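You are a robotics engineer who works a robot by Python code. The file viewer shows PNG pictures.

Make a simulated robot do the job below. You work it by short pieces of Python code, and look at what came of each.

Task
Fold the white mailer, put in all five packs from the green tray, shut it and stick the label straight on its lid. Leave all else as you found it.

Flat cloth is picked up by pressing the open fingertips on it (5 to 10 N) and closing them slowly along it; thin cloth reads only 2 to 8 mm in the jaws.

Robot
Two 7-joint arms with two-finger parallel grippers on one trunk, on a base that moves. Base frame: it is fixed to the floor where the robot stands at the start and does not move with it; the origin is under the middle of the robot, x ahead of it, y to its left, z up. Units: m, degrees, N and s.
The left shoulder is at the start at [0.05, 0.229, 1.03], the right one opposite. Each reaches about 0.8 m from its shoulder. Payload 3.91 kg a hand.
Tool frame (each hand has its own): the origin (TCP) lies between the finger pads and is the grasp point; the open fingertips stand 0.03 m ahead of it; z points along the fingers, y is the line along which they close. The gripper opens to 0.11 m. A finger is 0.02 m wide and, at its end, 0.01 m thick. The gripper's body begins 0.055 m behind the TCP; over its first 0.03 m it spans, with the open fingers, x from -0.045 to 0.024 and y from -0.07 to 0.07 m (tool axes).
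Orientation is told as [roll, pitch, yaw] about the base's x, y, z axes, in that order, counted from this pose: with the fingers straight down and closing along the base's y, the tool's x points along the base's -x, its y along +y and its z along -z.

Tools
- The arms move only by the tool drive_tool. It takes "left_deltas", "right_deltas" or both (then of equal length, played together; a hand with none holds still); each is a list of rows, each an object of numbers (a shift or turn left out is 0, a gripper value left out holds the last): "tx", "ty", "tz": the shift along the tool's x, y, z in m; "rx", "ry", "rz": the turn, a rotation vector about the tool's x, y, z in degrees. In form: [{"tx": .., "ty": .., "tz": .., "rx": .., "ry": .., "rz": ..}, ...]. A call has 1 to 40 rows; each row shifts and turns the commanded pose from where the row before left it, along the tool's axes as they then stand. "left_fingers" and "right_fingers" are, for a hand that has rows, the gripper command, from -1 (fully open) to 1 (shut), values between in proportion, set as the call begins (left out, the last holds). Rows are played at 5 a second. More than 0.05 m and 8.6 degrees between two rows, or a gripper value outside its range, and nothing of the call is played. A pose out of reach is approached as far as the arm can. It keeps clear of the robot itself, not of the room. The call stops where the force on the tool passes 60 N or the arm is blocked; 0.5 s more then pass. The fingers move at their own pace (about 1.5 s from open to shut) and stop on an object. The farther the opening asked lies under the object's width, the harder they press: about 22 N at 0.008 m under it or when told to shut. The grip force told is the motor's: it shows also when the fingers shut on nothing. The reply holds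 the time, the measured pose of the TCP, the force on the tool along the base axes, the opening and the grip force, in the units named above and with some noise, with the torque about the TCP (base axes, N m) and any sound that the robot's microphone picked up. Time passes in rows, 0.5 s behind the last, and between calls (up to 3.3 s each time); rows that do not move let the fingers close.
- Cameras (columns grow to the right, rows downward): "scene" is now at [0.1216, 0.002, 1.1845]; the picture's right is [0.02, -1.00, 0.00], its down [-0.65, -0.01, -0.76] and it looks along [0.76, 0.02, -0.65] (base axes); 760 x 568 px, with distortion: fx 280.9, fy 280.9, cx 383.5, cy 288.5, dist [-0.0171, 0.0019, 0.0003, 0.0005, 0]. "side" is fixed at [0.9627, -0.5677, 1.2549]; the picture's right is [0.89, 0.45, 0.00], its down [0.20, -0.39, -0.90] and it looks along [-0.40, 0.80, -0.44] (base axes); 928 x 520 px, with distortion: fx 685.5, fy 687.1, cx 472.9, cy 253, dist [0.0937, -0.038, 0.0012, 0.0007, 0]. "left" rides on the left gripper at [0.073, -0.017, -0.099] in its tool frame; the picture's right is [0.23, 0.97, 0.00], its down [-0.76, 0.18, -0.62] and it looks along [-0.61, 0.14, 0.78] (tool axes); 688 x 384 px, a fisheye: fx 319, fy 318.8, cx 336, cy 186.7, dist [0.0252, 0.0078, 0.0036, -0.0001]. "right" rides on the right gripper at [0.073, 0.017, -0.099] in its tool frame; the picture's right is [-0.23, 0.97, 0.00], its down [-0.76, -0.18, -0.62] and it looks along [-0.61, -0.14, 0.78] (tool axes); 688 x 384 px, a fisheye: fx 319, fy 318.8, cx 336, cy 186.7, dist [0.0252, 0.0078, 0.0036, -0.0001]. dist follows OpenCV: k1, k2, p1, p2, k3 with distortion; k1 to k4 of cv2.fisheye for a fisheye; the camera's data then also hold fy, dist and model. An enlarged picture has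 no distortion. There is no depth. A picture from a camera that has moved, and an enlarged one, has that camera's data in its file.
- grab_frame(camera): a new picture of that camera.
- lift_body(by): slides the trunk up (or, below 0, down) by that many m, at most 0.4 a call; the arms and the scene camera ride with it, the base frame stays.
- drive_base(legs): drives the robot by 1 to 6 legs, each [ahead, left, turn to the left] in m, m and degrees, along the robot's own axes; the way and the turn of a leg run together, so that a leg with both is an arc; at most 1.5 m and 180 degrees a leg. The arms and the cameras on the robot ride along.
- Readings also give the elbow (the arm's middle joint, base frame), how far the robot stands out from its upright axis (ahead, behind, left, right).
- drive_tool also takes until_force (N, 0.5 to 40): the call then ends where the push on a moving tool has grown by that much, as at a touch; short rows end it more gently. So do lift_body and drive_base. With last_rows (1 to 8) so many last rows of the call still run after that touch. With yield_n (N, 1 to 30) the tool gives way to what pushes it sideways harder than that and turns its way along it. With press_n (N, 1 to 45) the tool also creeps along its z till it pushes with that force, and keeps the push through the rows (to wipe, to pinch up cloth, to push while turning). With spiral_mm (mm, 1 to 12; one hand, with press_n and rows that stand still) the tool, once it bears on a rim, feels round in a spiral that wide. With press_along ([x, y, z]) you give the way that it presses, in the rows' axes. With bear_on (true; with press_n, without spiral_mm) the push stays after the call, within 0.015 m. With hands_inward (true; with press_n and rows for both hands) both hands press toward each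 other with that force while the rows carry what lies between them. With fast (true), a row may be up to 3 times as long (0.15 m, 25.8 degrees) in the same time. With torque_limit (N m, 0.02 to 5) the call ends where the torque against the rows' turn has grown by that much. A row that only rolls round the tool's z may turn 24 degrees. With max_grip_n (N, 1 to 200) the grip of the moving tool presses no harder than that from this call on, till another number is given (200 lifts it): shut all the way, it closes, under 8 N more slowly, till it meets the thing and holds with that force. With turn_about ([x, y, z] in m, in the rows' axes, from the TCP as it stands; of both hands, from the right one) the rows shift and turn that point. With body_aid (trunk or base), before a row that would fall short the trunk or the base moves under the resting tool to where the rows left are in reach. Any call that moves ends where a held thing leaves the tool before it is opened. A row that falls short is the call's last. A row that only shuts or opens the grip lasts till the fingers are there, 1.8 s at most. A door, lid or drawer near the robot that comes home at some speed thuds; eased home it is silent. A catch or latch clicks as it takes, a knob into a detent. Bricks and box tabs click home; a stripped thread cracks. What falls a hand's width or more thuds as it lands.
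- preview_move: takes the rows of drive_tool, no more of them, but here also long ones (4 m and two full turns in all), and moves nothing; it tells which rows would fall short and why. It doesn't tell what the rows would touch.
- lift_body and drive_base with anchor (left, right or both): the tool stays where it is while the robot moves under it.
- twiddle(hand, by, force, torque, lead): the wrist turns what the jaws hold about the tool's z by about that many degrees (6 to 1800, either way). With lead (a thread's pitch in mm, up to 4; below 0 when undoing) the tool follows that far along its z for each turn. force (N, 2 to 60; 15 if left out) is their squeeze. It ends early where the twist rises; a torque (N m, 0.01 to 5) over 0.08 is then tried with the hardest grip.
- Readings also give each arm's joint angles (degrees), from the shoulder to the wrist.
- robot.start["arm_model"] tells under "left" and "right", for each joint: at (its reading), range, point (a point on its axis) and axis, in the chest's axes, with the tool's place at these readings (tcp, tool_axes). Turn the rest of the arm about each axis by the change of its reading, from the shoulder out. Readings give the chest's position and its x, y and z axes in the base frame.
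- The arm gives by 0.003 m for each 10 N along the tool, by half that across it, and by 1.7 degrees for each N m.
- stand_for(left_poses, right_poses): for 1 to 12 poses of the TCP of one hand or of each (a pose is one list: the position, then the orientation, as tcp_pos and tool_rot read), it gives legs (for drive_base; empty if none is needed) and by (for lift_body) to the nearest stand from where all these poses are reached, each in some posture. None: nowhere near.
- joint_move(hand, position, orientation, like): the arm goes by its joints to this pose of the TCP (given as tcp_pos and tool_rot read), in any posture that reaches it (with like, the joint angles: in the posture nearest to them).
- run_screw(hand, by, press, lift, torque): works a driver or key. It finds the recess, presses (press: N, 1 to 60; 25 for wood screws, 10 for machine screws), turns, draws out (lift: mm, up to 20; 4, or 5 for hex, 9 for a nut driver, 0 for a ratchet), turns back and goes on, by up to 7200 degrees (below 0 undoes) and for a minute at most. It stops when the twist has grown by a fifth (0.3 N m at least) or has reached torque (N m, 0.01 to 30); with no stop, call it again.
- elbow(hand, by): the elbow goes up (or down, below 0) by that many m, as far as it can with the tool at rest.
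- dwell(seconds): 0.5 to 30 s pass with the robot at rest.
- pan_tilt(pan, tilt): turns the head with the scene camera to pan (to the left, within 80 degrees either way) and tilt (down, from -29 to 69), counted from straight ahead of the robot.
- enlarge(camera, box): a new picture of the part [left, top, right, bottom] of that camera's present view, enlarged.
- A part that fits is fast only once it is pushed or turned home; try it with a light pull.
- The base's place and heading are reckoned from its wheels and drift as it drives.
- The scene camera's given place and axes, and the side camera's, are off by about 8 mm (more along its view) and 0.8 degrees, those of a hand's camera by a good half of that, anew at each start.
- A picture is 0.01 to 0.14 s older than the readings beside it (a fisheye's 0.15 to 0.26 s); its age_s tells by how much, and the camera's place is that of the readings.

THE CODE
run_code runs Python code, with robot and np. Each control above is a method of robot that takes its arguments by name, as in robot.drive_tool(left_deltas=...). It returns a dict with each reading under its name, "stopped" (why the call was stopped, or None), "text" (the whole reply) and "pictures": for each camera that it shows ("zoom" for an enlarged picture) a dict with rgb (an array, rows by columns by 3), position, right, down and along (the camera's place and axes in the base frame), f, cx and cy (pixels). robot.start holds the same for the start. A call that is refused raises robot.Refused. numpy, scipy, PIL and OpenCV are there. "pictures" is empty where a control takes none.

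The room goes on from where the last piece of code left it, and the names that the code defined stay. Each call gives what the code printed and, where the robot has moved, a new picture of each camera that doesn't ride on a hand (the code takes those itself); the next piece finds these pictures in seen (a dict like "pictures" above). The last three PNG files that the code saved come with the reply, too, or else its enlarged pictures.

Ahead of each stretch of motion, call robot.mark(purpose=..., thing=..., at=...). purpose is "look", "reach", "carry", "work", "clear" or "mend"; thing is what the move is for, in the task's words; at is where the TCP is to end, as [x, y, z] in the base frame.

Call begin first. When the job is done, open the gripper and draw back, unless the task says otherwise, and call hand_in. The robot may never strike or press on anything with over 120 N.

Request:
begin()

```text
The code runs in /workdir/runs/start0.
t: 0.0
left_tcp_pos: [0.4364, 0.2173, 0.978]
left_tool_rot: [0.1, 0.1, -0.1]
left_contact_force: [0.3, -0.1, 0.1]
left_moment: [-0.01, -0.01, 0.0]
left_finger_gap: 0.1098
left_grip_force: 0.1
left_joint angles: [90.2, 45.9, -64.2, 103.2, 96.5, -115.2, 58.8]
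left_elbow: [0.2778, 0.4376, 1.0414]
right_tcp_pos: [0.3289, -0.1286, 1.0351]
right_tool_rot: [0.0, 0.1, 0.0]
right_contact_force: [-0.7, -0.1, 0.0]
right_moment: [0.03, 0.04, -0.01]
right_finger_gap: 0.11
right_grip_force: 0.0
right_joint angles: [101.0, 36.0, -62.3, 116.9, -64.5, 115.2, -91.1]
right_elbow: [0.3029, -0.3952, 1.0883]
trunk travel left (down, up): [-0.25, 0.253]
robot x, y, heading: [0.0033, 0.0011, 0.2]
stands out: [0.483, 0.295, 0.51, 0.466]
chest position: [-0.0003, -0.0, 1.0306]
chest axes: [[1.0, 0.0, 0.0], [0.0, 1.0, 0.0], [0.0, 0.0, 1.0]]
head pan, tilt: [1.2, 40.9]
at 0 s; pictures: scene, side
```

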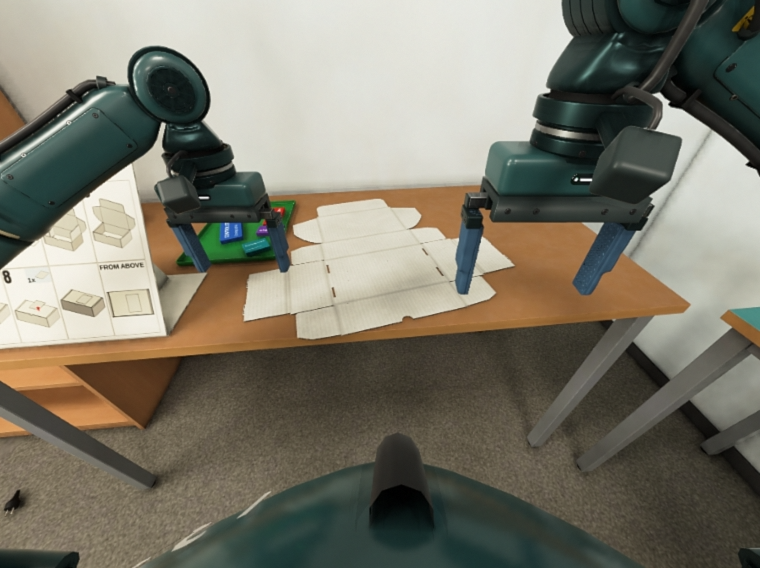

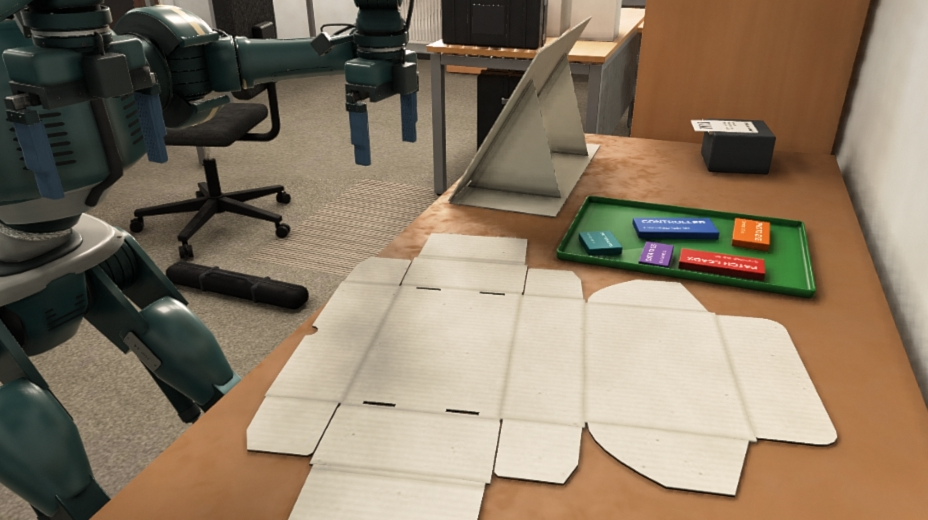

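```python
print(robot.start.keys())
from PIL import Image
for k,v in robot.start['pictures'].items(): print(k,{a:b for a,b in v.items() if a!='rgb'})
print(robot.start['arm_model'])
r=robot.enlarge(camera='scene',box=[0,150,200,360])
Image.fromarray(r['pictures']['zoom']['rgb']).save('a.png')
print({a:b for a,b in r['pictures']['zoom'].items() if a!='rgb'}, r['pictures']['zoom']['rgb'].shape)
r=robot.enlarge(camera='scene',box=[220,170,540,360])
Image.fromarray(r['pictures']['zoom']['rgb']).save('b.png')
r=robot.enlarge(camera='side',box=[540,90,860,310])
Image.fromarray(r['pictures']['zoom']['rgb']).save('c.png')
```

```text
dict_keys(['stopped', 'text', 't', 'left_tcp_pos', 'left_tool_rot', 'left_contact_force', 'left_moment', 'left_finger_gap', 'left_grip_force', 'left_joint angles', 'left_elbow', 'right_tcp_pos', 'right_tool_rot', 'right_contact_force', 'right_moment', 'right_finger_gap', 'right_grip_force', 'right_joint angles', 'right_elbow', 'trunk travel left (down, up)', 'robot x, y, heading', 'stands out', 'chest position', 'chest axes', 'head pan, tilt', 'pictures', 'arm_model'])
scene {'position': array([0.1216, 0.002 , 1.1845]), 'right': array([ 0.0213, -0.9998,  0.    ]), 'down': array([-0.6542, -0.0139, -0.7562]), 'along': array([ 0.756 ,  0.0161, -0.6544]), 'f': 280.9, 'cx': 383.5, 'cy': 288.5, 'fy': 280.9, 'dist': array([-0.0171,  0.0019,  0.0003,  0.0005,  0.    ]), 'model': 'radial', 'age_s': 0.022}
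right {'position': array([ 0.2544, -0.112 ,  1.1336]), 'right': array([0.227 , 0.9739, 0.0013]), 'down': array([ 0.7616, -0.1783,  0.6231]), 'along': array([ 0.607 , -0.1405, -0.7822]), 'f': 319.0, 'cx': 336.0, 'cy': 186.7, 'fy': 318.8, 'dist': array([ 0.0252,  0.0078,  0.0036, -0.0001]), 'model': 'fisheye', 'age_s': 0.219}
left {'position': array([0.3635, 0.2019, 1.0773]), 'right': array([-2.286e-01,  9.735e-01, -7.000e-04]), 'down': array([0.7615, 0.1793, 0.6229]), 'along': array([ 0.6065,  0.1418, -0.7823]), 'f': 319.0, 'cx': 336.0, 'cy': 186.7, 'fy': 318.8, 'dist': array([ 0.0252,  0.0078,  0.0036, -0.0001]), 'model': 'fisheye', 'age_s': 0.229}
side {'position': array([ 0.9627, -0.5677,  1.2549]), 'right': array([0.8946, 0.4469, 0.    ]), 'down': array([ 0.1953, -0.391 , -0.8994]), 'along': array([-0.4019,  0.8046, -0.437 ]), 'f': 685.5, 'cx': 472.9, 'cy': 253.0, 'fy': 687.1, 'dist': array([ 0.0937, -0.038 ,  0.0012,  0.0007,  0.    ]), 'model': 'radial', 'age_s': 0.053}
{'left': {'at': [90.2, 45.88, -64.21, 103.18, 96.48, -115.17, 58.78], 'range': [[-66.0, 170.0], [-23.0, 147.0], [-147.0, 147.0], [2.0, 144.0], [-164.0, 164.0], [-115.0, 115.0], [-172.0, 172.0]], 'point': [[0.05, 0.1646, 0.0], [0.05, 0.229, 0.0], [0.1147, 0.2958, 0.0002], [0.2787, 0.439, 0.0095], [0.3403, 0.3758, 0.0524], [0.436, 0.2179, 0.1391], [0.436, 0.2179, 0.0841]], 'axis': [[0.0, -1.0, 0.0], [-0.0035, 0.0, 1.0], [-0.6962, -0.7178, -0.0024], [0.3154, -0.3029, -0.8993], [-0.4691, 0.774, -0.4252], [-0.8552, -0.5183, 0.0001], [0.0001, 0.0, 1.0]], 'slides': [False, False, False, False, False, False, False], 'tcp': [0.4359, 0.2179, -0.0509], 'tool_axes': [[-1.0, 0.0, 0.0001], [0.0, 1.0, 0.0], [-0.0001, 0.0, -1.0]]}, 'right': {'at': [100.99, 35.98, -62.29, 116.92, -64.52, 115.16, -91.05], 'range': [[-66.0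, 170.0], [-23.0, 147.0], [-147.0, 147.0], [2.0, 144.0], [-164.0, 164.0], [-115.0, 115.0], [-172.0, 172.0]], 'point': [[0.05, -0.1646, 0.0], [0.05, -0.229, 0.0], [0.1239, -0.2836, 0.0143], [0.3047, -0.3968, 0.0589], [0.3243, -0.3139, 0.1076], [0.3277, -0.1294, 0.1944], [0.3277, -0.1293, 0.1394]], 'axis': [[0.0, -1.0, 0.0], [0.1906, 0.0, -0.9817], [0.7944, -0.5875, 0.1542], [-0.4369, -0.3763, 0.817], [0.0166, 0.9048, 0.4256], [-0.9998, 0.0183, 0.0002], [-0.0002, 0.0005, -1.0]], 'slides': [False, False, False, False, False, False, False], 'tcp': [0.3276, -0.1293, 0.0044], 'tool_axes': [[-1.0, -0.0001, 0.0002], [-0.0001, 1.0, 0.0005], [-0.0002, 0.0005, -1.0]]}}
{'position': array([0.1216, 0.002 , 1.1845]), 'right': array([ 0.0213, -0.9998,  0.    ]), 'down': array([-0.6542, -0.0139, -0.7562]), 'along': array([ 0.756 ,  0.0161, -0.6544]), 'f': 737.6, 'cx': 1060.5, 'cy': 375.6, 'age_s': 0.022} (568, 760, 3)
at 0 s; pictures: a.png, b.png, c.png
```

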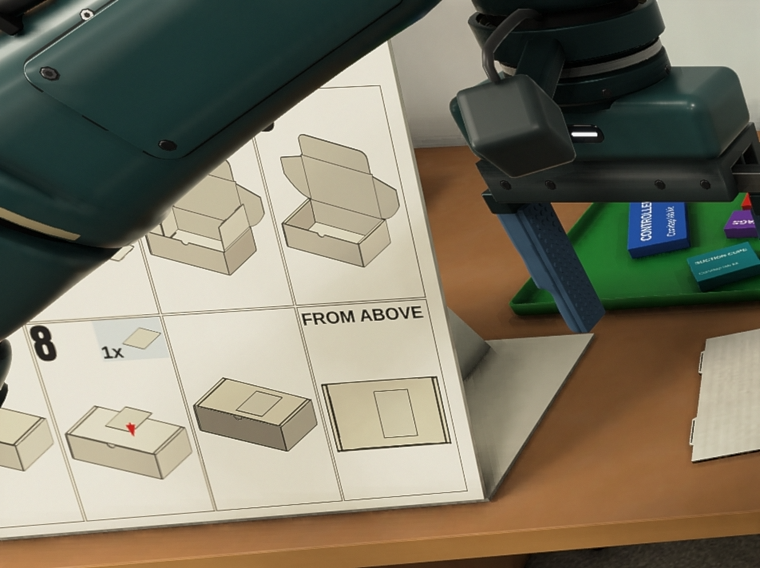

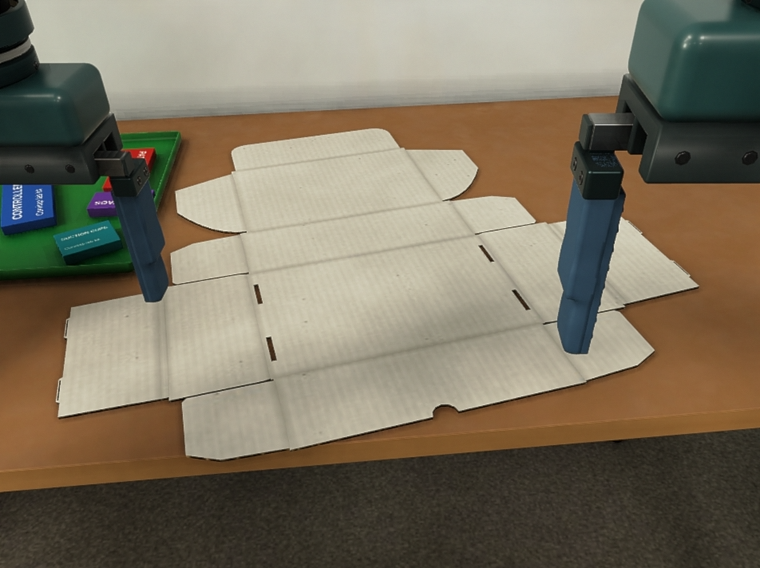

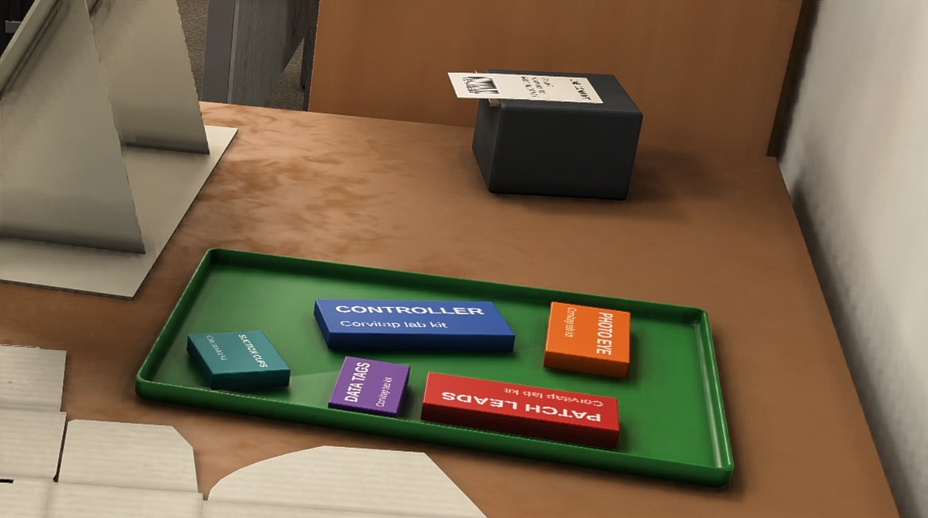

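```python
r=robot.grab_frame(camera='left'); L0=r['pictures']['left']; Image.fromarray(L0['rgb']).resize((1376,768),Image.LANCZOS).save('a.png')
r=robot.grab_frame(camera='right'); R0=r['pictures']['right']; Image.fromarray(R0['rgb']).resize((1376,768),Image.LANCZOS).save('b.png')
r=robot.enlarge(camera='side',box=[220,210,620,520])
Image.fromarray(r['pictures']['zoom']['rgb']).save('c.png')
```

```text
at 0 s; pictures: a.png, b.png, c.png
```

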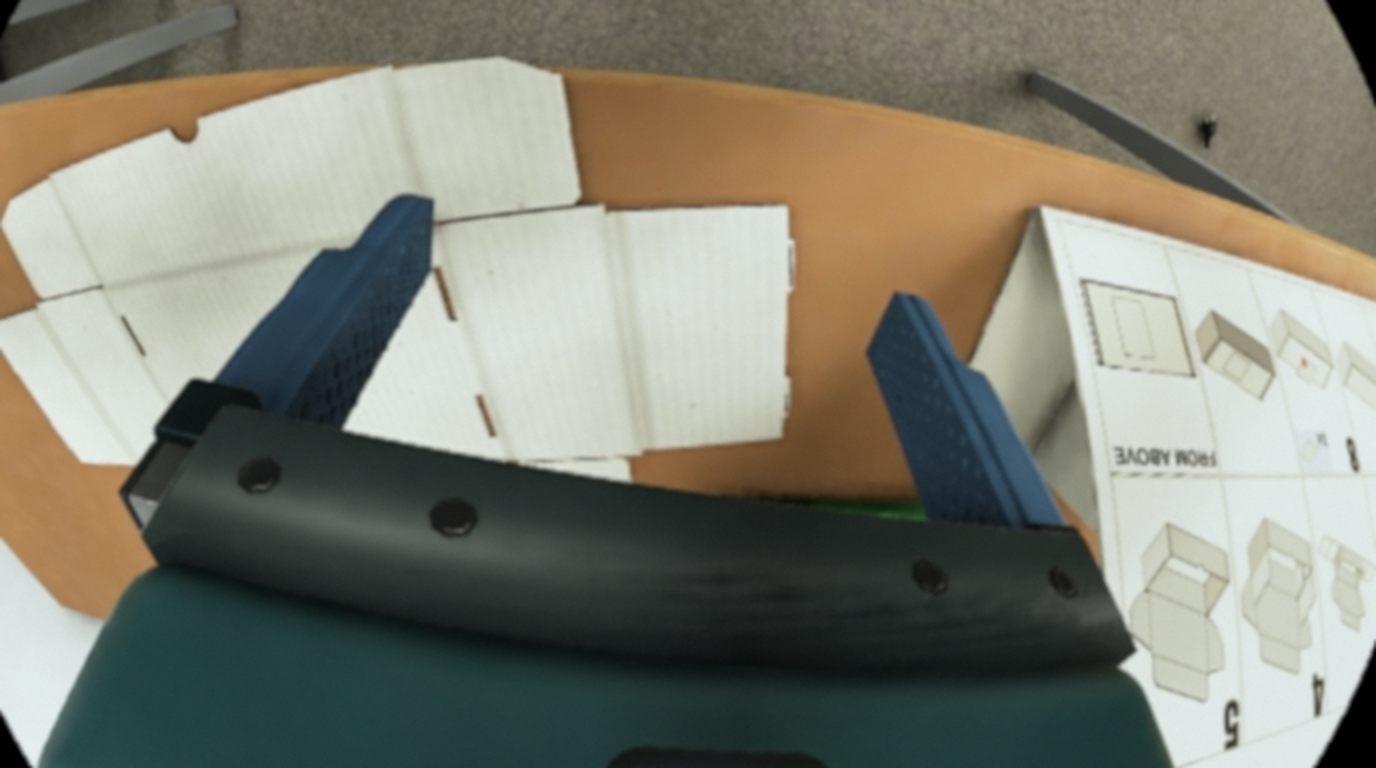

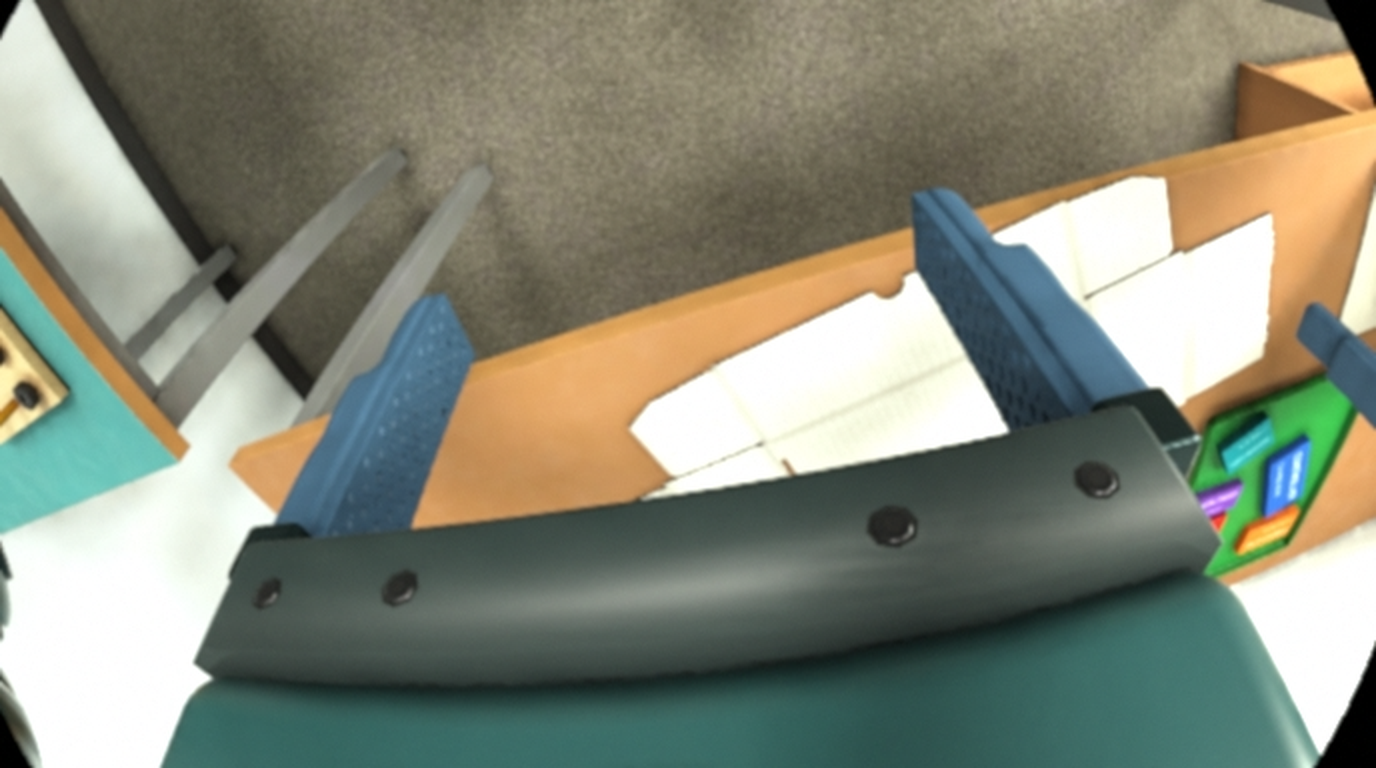

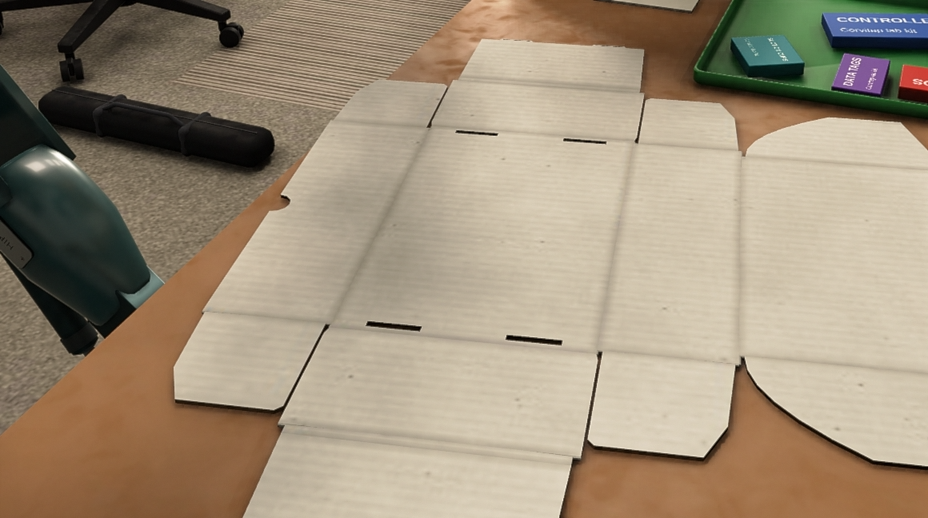

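```python
r=robot.enlarge(camera='left',box=[510,90,688,384]); Image.fromarray(r['pictures']['zoom']['rgb']).rotate(180).save('a.png')
robot.mark(purpose='look',thing='instruction sheet of the white mailer',at=[0.4364, 0.2173, 0.978])
r=robot.pan_tilt(pan=45,tilt=35)
print(r['text'])
```

```text
t: 1.5
left_tcp_pos: [0.4364, 0.2173, 0.978]
left_tool_rot: [0.1, 0.1, -0.1]
left_contact_force: [0.7, 0.2, -0.9]
left_moment: [-0.01, -0.01, -0.01]
left_finger_gap: 0.1098
left_grip_force: 0.0
left_joint angles: [90.2, 45.9, -64.2, 103.2, 96.5, -115.2, 58.8]
left_elbow: [0.2778, 0.4376, 1.0414]
right_tcp_pos: [0.3289, -0.1286, 1.0351]
right_tool_rot: [0.0, 0.1, 0.0]
right_contact_force: [-0.5, 0.5, -0.2]
right_moment: [-0.04, 0.0, 0.0]
right_finger_gap: 0.11
right_grip_force: 0.1
right_joint angles: [101.0, 36.0, -62.3, 116.9, -64.5, 115.2, -91.1]
right_elbow: [0.3029, -0.3952, 1.0883]
trunk travel left (down, up): [-0.25, 0.253]
robot x, y, heading: [0.0033, 0.0011, 0.2]
stands out: [0.483, 0.295, 0.51, 0.466]
chest position: [-0.0003, -0.0, 1.0306]
chest axes: [[1.0, 0.0, 0.0], [0.0, 1.0, 0.0], [0.0, 0.0, 1.0]]
head pan, tilt: [45.1, 35.0]
at 2 s; pictures: scene, side, a.png
```

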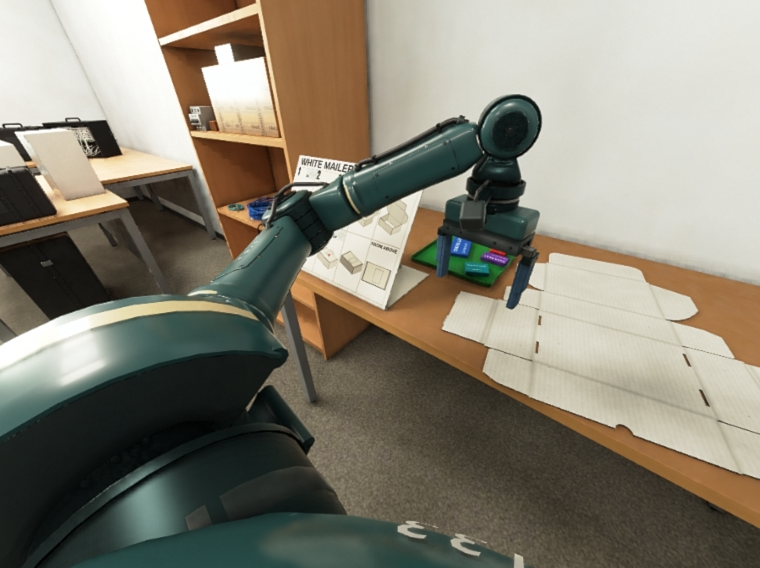

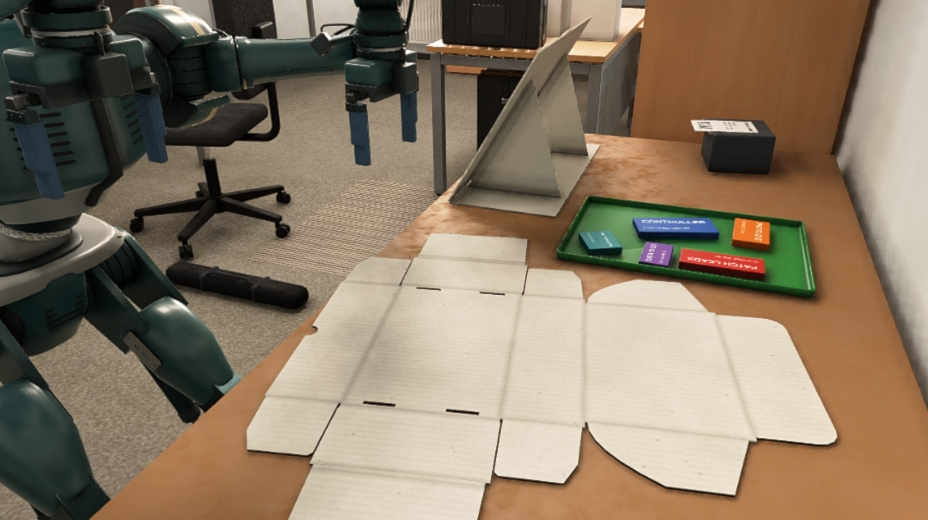

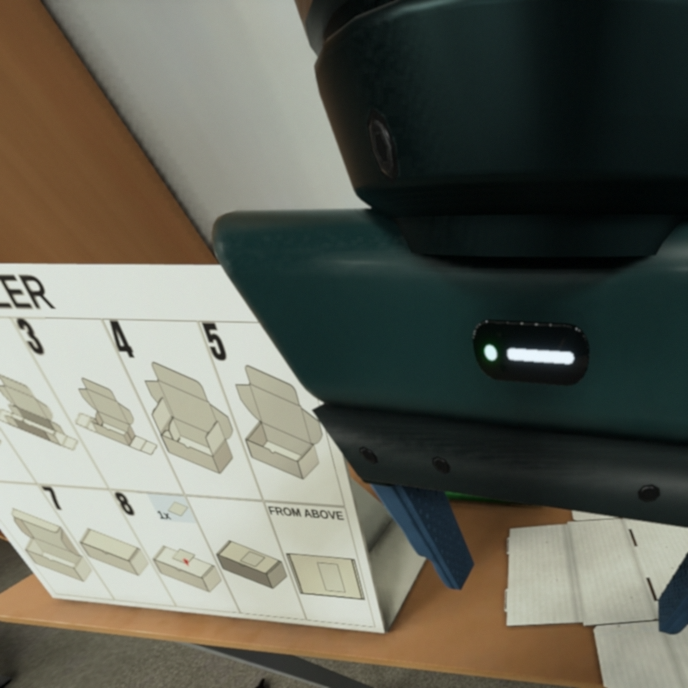

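```python
r=robot.enlarge(camera='left',box=[610,230,688,340]); z=r['pictures']['zoom']; Image.fromarray(z['rgb']).rotate(180).save('a.png'); print({a:b for a,b in z.items() if a!='rgb'})
r=robot.enlarge(camera='left',box=[620,130,688,250]); Image.fromarray(r['pictures']['zoom']['rgb']).rotate(180).save('b.png')
r=robot.enlarge(camera='scene',box=[280,150,430,310]); Image.fromarray(r['pictures']['zoom']['rgb']).save('c.png')
```

```text
{'position': array([0.3635, 0.2019, 1.0773]), 'right': array([-2.286e-01,  9.736e-01, -8.000e-04]), 'down': array([0.7615, 0.1792, 0.6229]), 'along': array([ 0.6065,  0.1418, -0.7823]), 'f': 349.8, 'cx': -62.3, 'cy': -62.3, 'age_s': 0.239}
at 2 s; pictures: a.png, b.png, c.png
```

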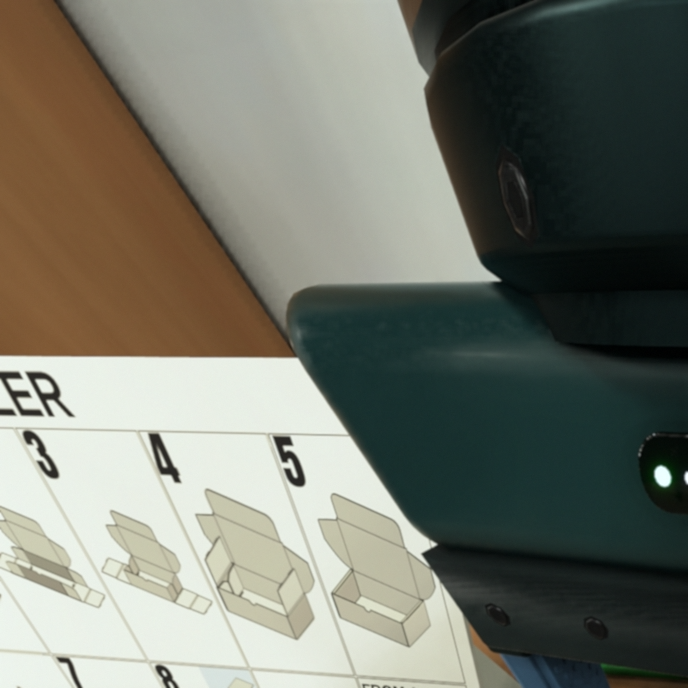

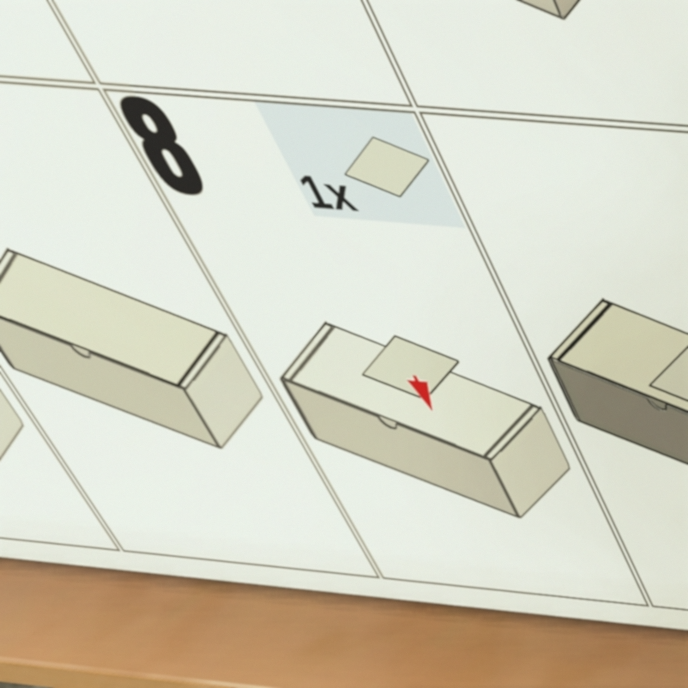

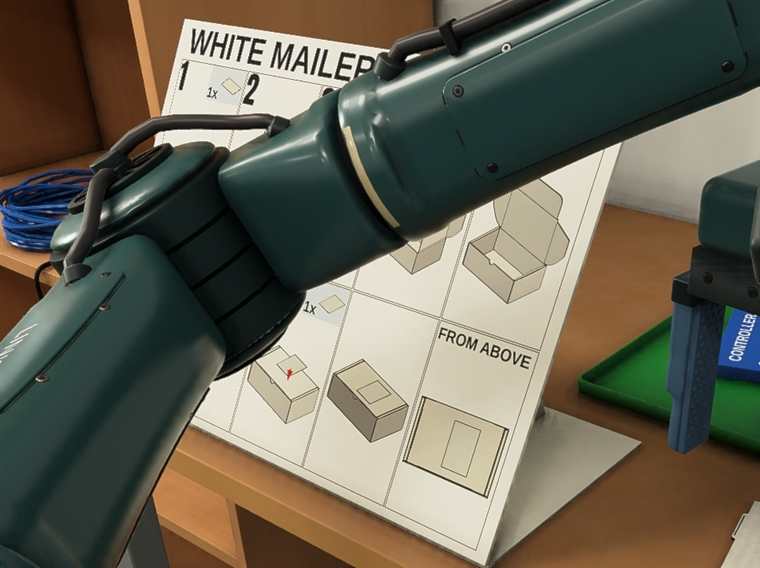

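```python
def zoom(cam,box,name,rot=0):
    r=robot.enlarge(camera=cam,box=box); z=r['pictures']['zoom']
    im=Image.fromarray(z['rgb'])
    if rot: im=im.rotate(rot,expand=True)
    if name: im.save(name)
    return z
zoom('left',[655,260,688,305],'a.png',180)
zoom('left',[605,255,660,335],'b.png',180)
zoom('left',[660,165,688,215],'c.png',180)
```

```text
at 2 s; pictures: a.png, b.png, c.png
```

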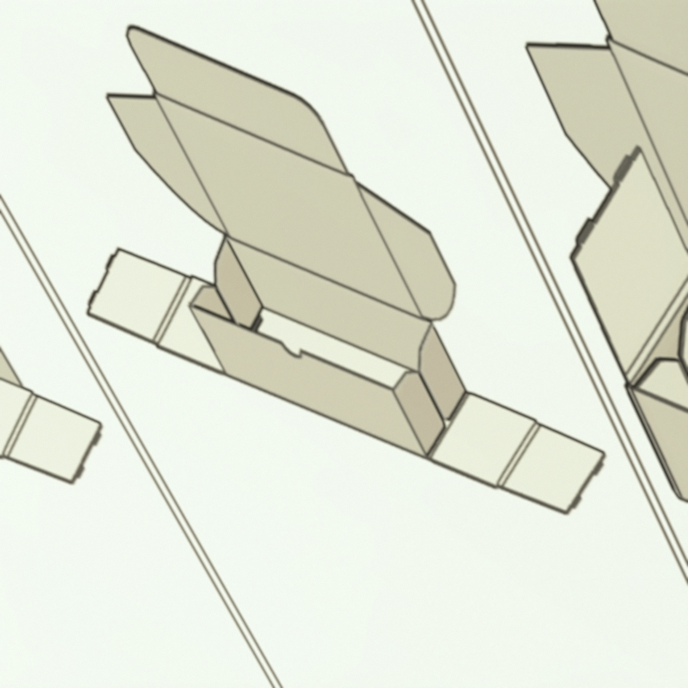

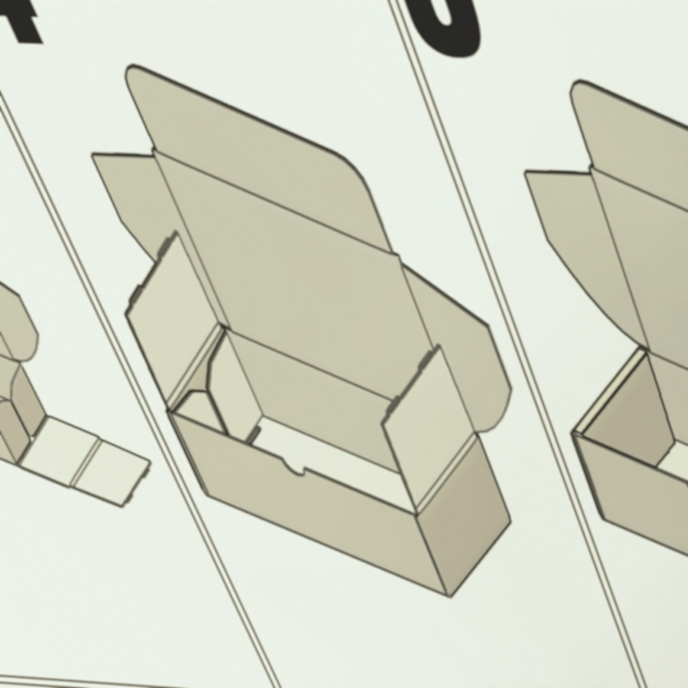

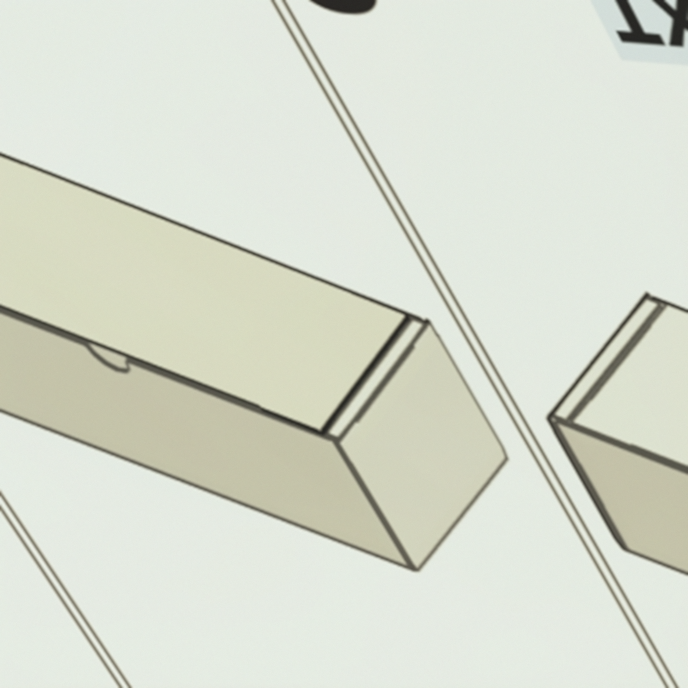

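```python
zoom('left',[672,185,688,225],'a.png',180)
zoom('scene',[355,255,400,295],'b.png')
zoom('side',[670,100,800,185],'c.png')
```

```text
at 2 s; pictures: a.png, b.png, c.png
```

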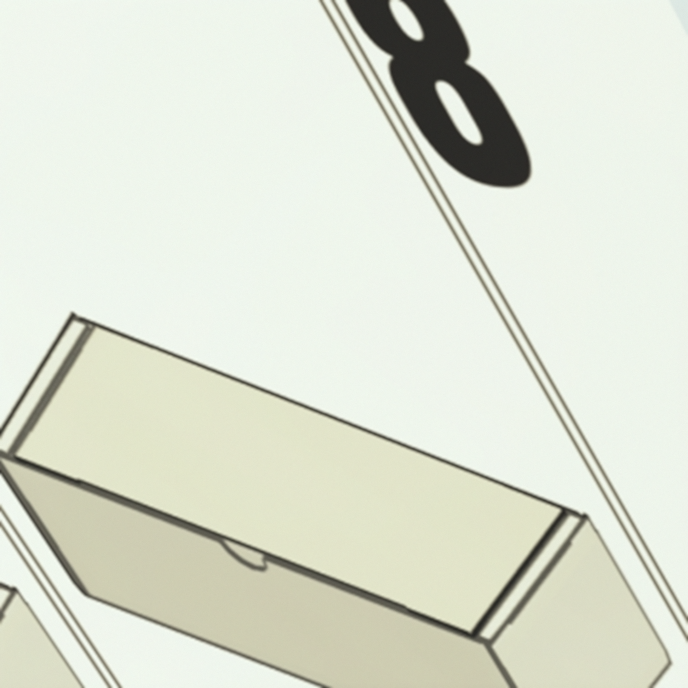

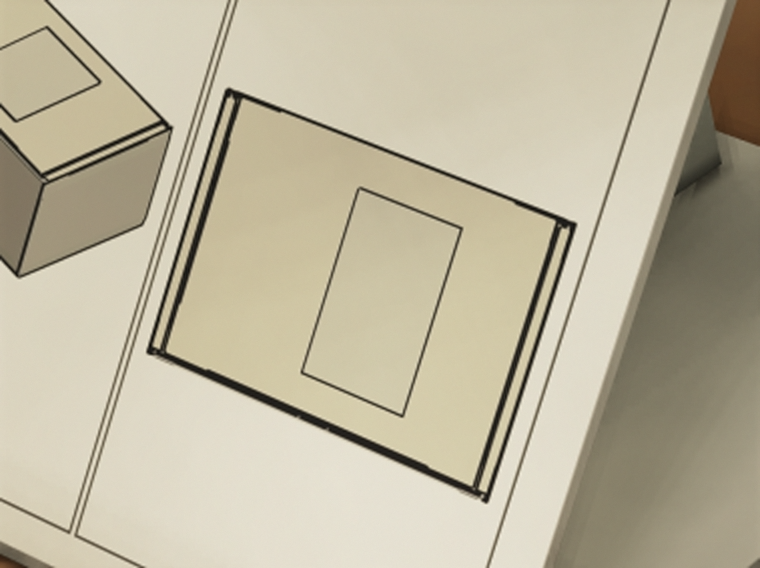

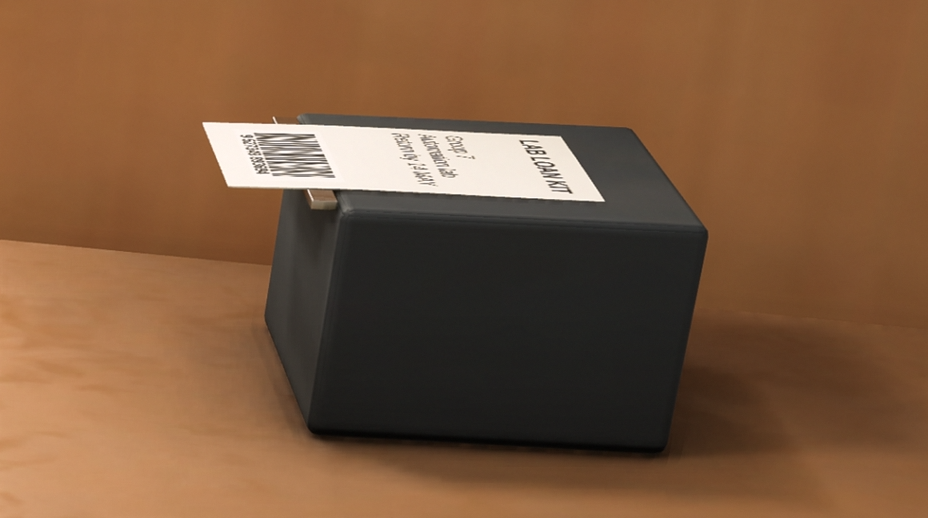

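```python
import cv2
from scipy.spatial.transform import Rotation as Rot
S45=zoom('scene',[400,220,760,490],None)
robot.mark(purpose='look',thing='white mailer',at=[0.4364, 0.2173, 0.978])
r=robot.pan_tilt(pan=0,tilt=42)
def Rcam(c): return np.array([c['right'],c['down'],c['along']]).T
def ray(c,uv):
    uv=np.array(uv,float).reshape(-1,1,2)
    K=np.array([[c['f'],0,c['cx']],[0,c.get('fy',c['f']),c['cy']],[0,0,1]])
    m=c.get('model')
    if m=='fisheye': n=cv2.fisheye.undistortPoints(uv,K,np.array(c['dist']))
    elif m=='radial': n=cv2.undistortPoints(uv,K,np.array(c['dist']))
    else: n=(uv-[c['cx'],c['cy']])/c['f']
    n=n.reshape(-1,2); d=np.c_[n,np.ones(len(n))]@Rcam(c).T
    return d/np.linalg.norm(d,axis=1,keepdims=True)
def proj(c,P):
    P=np.array(P,float).reshape(-1,3); Q=(P-c['position'])@Rcam(c)
    K=np.array([[c['f'],0,c['cx']],[0,c.get('fy',c['f']),c['cy']],[0,0,1]])
    m=c.get('model')
    if m=='fisheye': return cv2.fisheye.projectPoints(Q.reshape(-1,1,3),np.zeros(3),np.zeros(3),K,np.array(c['dist']))[0].reshape(-1,2)
    if m=='radial': return cv2.projectPoints(Q,np.zeros(3),np.zeros(3),K,np.array(c['dist']))[0].reshape(-1,2)
    return Q[:,:2]/Q[:,2:]*c['f']+[c['cx'],c['cy']]
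def onz(c,uv,z):
    d=ray(c,uv); t=(z-c['position'][2])/d[:,2]; return c['position']+d*t[:,None]
def tri(*obs):
    A=np.zeros((3,3));b=np.zeros(3)
    for c,uv in obs:
        d=ray(c,uv)[0]; M=np.eye(3)-np.outer(d,d); A+=M; b+=M@c['position']
    P=np.linalg.solve(A,b)
    res=[np.linalg.norm(np.cross(P-c['position'],ray(c,uv)[0])) for c,uv in obs]
    return P,np.array(res)
np.set_printoptions(precision=4,suppress=True,linewidth=160)
ZS=zoom('scene',[230,180,530,350],'a.png')
ZD=zoom('side',[220,200,860,520],'b.png')
print(r['text'])
```

```text
t: 3.0
left_tcp_pos: [0.4364, 0.2173, 0.978]
left_tool_rot: [0.1, 0.1, -0.1]
left_contact_force: [0.1, 0.1, -0.7]
left_moment: [-0.01, 0.0, 0.02]
left_finger_gap: 0.1098
left_grip_force: 0.0
left_joint angles: [90.2, 45.9, -64.2, 103.2, 96.5, -115.2, 58.8]
left_elbow: [0.2778, 0.4376, 1.0414]
right_tcp_pos: [0.3289, -0.1286, 1.0351]
right_tool_rot: [0.0, 0.1, 0.0]
right_contact_force: [0.0, -0.2, 0.5]
right_moment: [0.01, 0.0, -0.04]
right_finger_gap: 0.11
right_grip_force: 0.1
right_joint angles: [101.0, 36.0, -62.3, 116.9, -64.5, 115.2, -91.1]
right_elbow: [0.3029, -0.3952, 1.0883]
trunk travel left (down, up): [-0.25, 0.253]
robot x, y, heading: [0.0033, 0.0011, 0.2]
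stands out: [0.483, 0.295, 0.51, 0.466]
chest position: [-0.0003, -0.0, 1.0306]
chest axes: [[1.0, 0.0, 0.0], [0.0, 1.0, 0.0], [0.0, 0.0, 1.0]]
head pan, tilt: [0.1, 42.1]
at 3 s; pictures: scene, side, a.png, b.png
```

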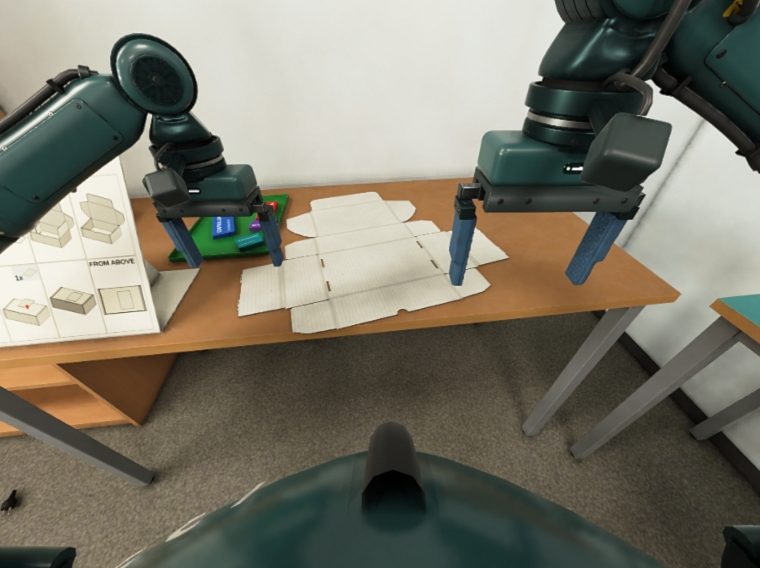

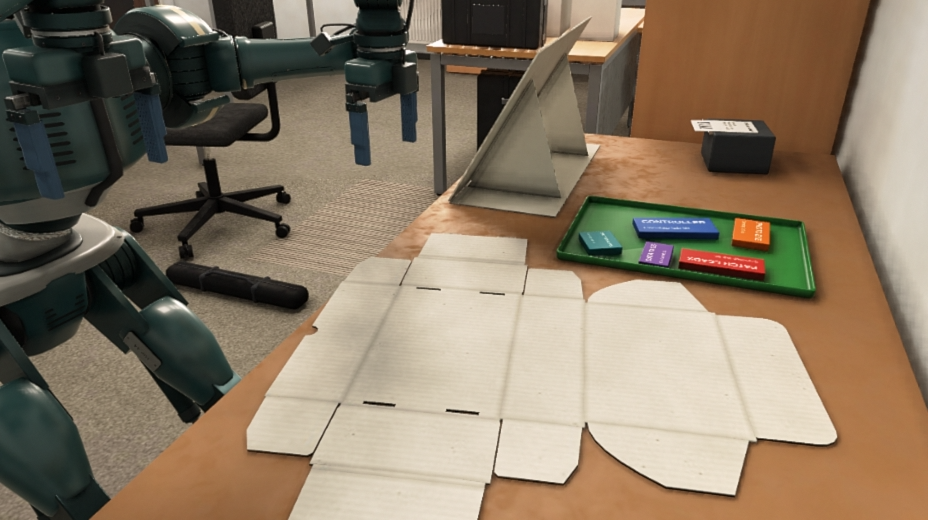

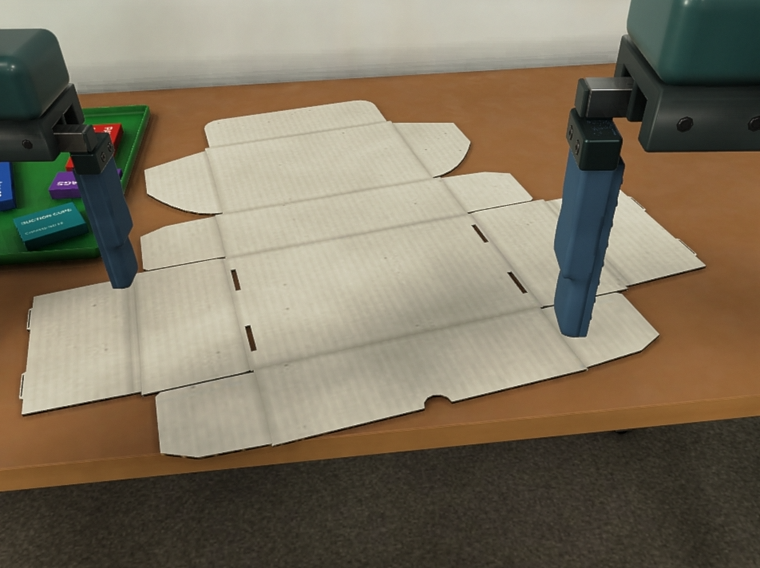

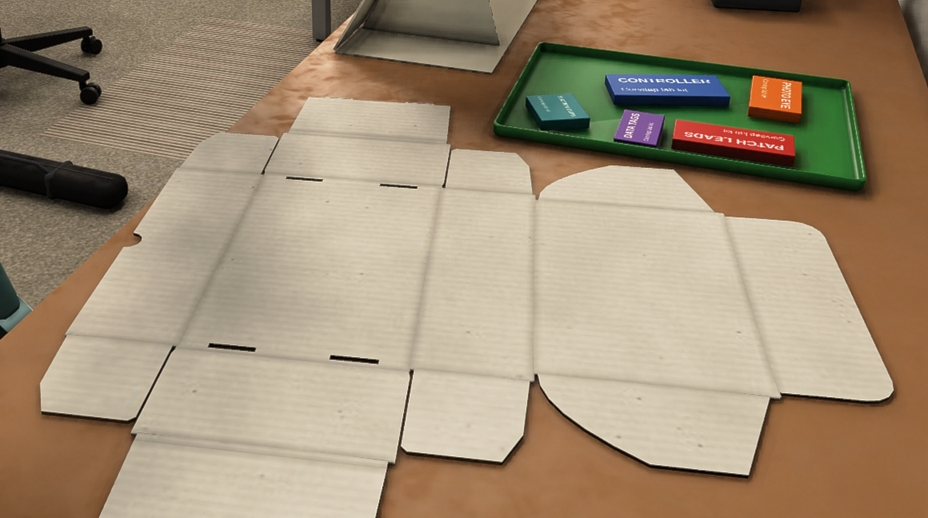

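```python
pairs={'slotLF':((251,338),(304,179)),'slotLB':((236,280),(398,185.5)),'slotRF':((517,282),(232,347.5)),'slotRB':((479,233),(354,359.5)),
'notch':((437,396),(141,238)),'Lflap_front':((23,414),(306,97)),'Lflap_back':((34,296),(450,106)),'lidearL':((145,169),(674,169)),'lidearR':((455,123),(749,475)),
'baseBR':((470,212),(411,370)),'baseFL':((253,372),(264,174))}
for k,(a,b) in pairs.items():
    print(k,*tri((ZS,a),(ZD,b)))
```

```text
slotLF [0.5494 0.1168 0.8091] [0.0071 0.0071]
slotLB [0.6302 0.1427 0.8082] [0.0084 0.0084]
slotRF [ 0.6222 -0.1082  0.8078] [0.0047 0.0047]
slotRB [ 0.7035 -0.0821  0.8067] [0.0055 0.0055]
notch [ 0.4808 -0.0294  0.8118] [0.0063 0.0063]
Lflap_front [0.4654 0.2677 0.8114] [0.0076 0.0076]
Lflap_back [0.6086 0.3156 0.8084] [0.0096 0.0096]
lidearL [0.8436 0.2805 0.8063] [0.0111 0.0111]
lidearR [ 0.9592 -0.0749  0.8047] [0.0089 0.0089]
baseBR [ 0.743  -0.0762  0.8069] [0.0064 0.0064]
baseFL [0.511  0.1099 0.8083] [0.0072 0.0072]
at 3 s; pictures: none, as the robot has not moved
```

```python
def Rtool(rpy): return Rot.from_euler('xyz',rpy,degrees=True).as_matrix()@np.diag([-1.,1,-1])
st=r
def pose(st,h): return np.array(st[h+'_tcp_pos']),Rtool(st[h+'_tool_rot'])
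def fingerpts(st,h):
    p,R=pose(st,h); g=st[h+'_finger_gap']/2
    out=[]
    for s in (-1,1):
        out.append([p+R@np.array([x,s*y,0.03]) for x,y in ((-.01,g),(.01,g),(.01,g+.01),(-.01,g+.01))])
    return np.array(out)
def draw(c,polys,name,col=(255,0,0),scale=1,closed=True):
    im=np.ascontiguousarray(c['rgb'].copy())
    if scale!=1: im=cv2.resize(im,None,fx=scale,fy=scale,interpolation=cv2.INTER_CUBIC)
    for P in polys:
        uv=(proj(c,P)+0.5)*scale-0.5
        if np.abs(uv).max()>1e4: continue
        cv2.polylines(im,[np.round(uv*16).astype(np.int32)],closed,col,1,cv2.LINE_AA,4)
    if name: Image.fromarray(im).save(name)
    return im
F=list(fingerpts(st,'left'))+list(fingerpts(st,'right'))
A1=zoom('side',[320,70,450,180],None); draw(A1,F,'a.png')
A2=zoom('side',[0,90,200,210],None); draw(A2,F,'b.png')
A3=zoom('scene',[160,190,300,280],None); draw(A3,F,'c.png')
```

```text
at 3 s; pictures: a.png, b.png, c.png
```

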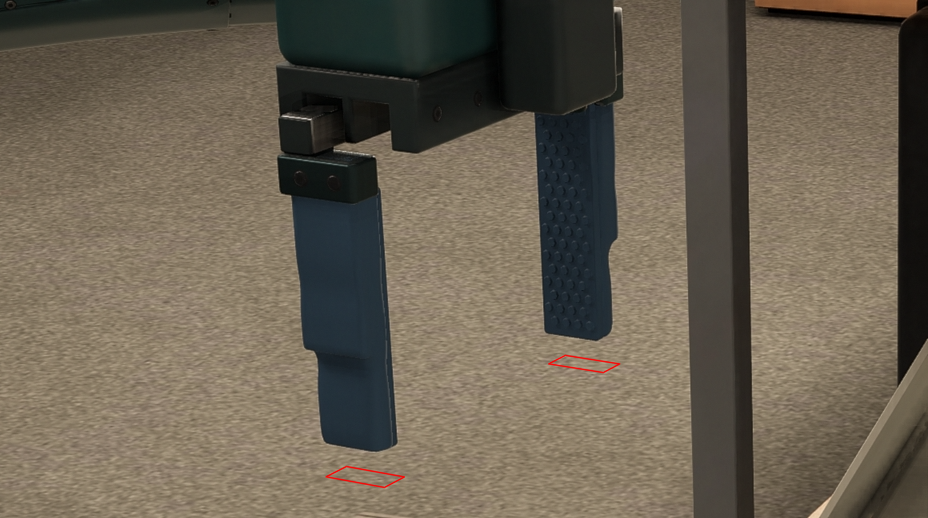

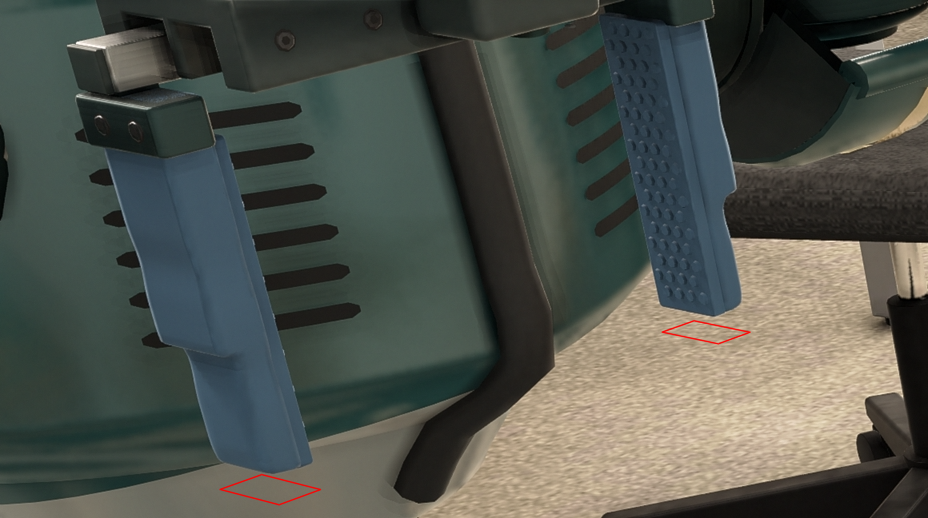

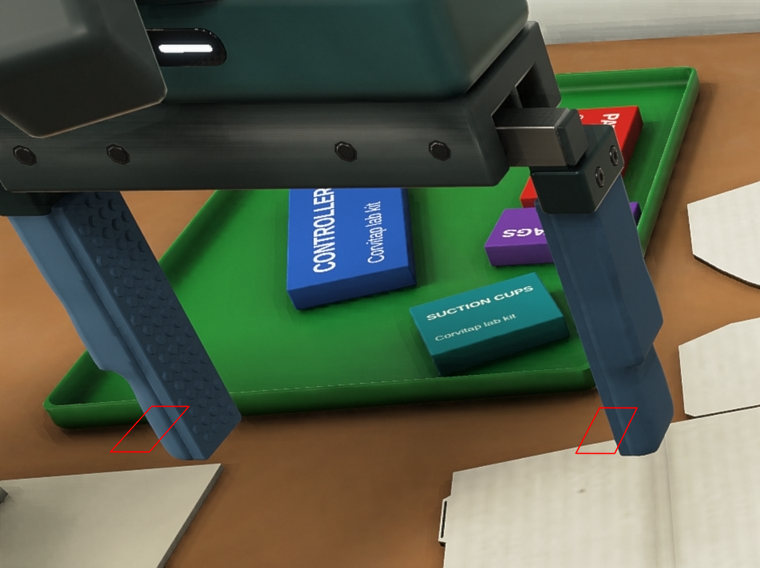

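```python
A4=zoom('scene',[430,200,640,300],None); draw(A4,F,'a.png')
A5=zoom('left',[150,60,500,220],None); draw(A5,F,'b.png')
A6=zoom('right',[180,60,530,220],None); draw(A6,F,'c.png')
```

```text
at 3 s; pictures: a.png, b.png, c.png
```

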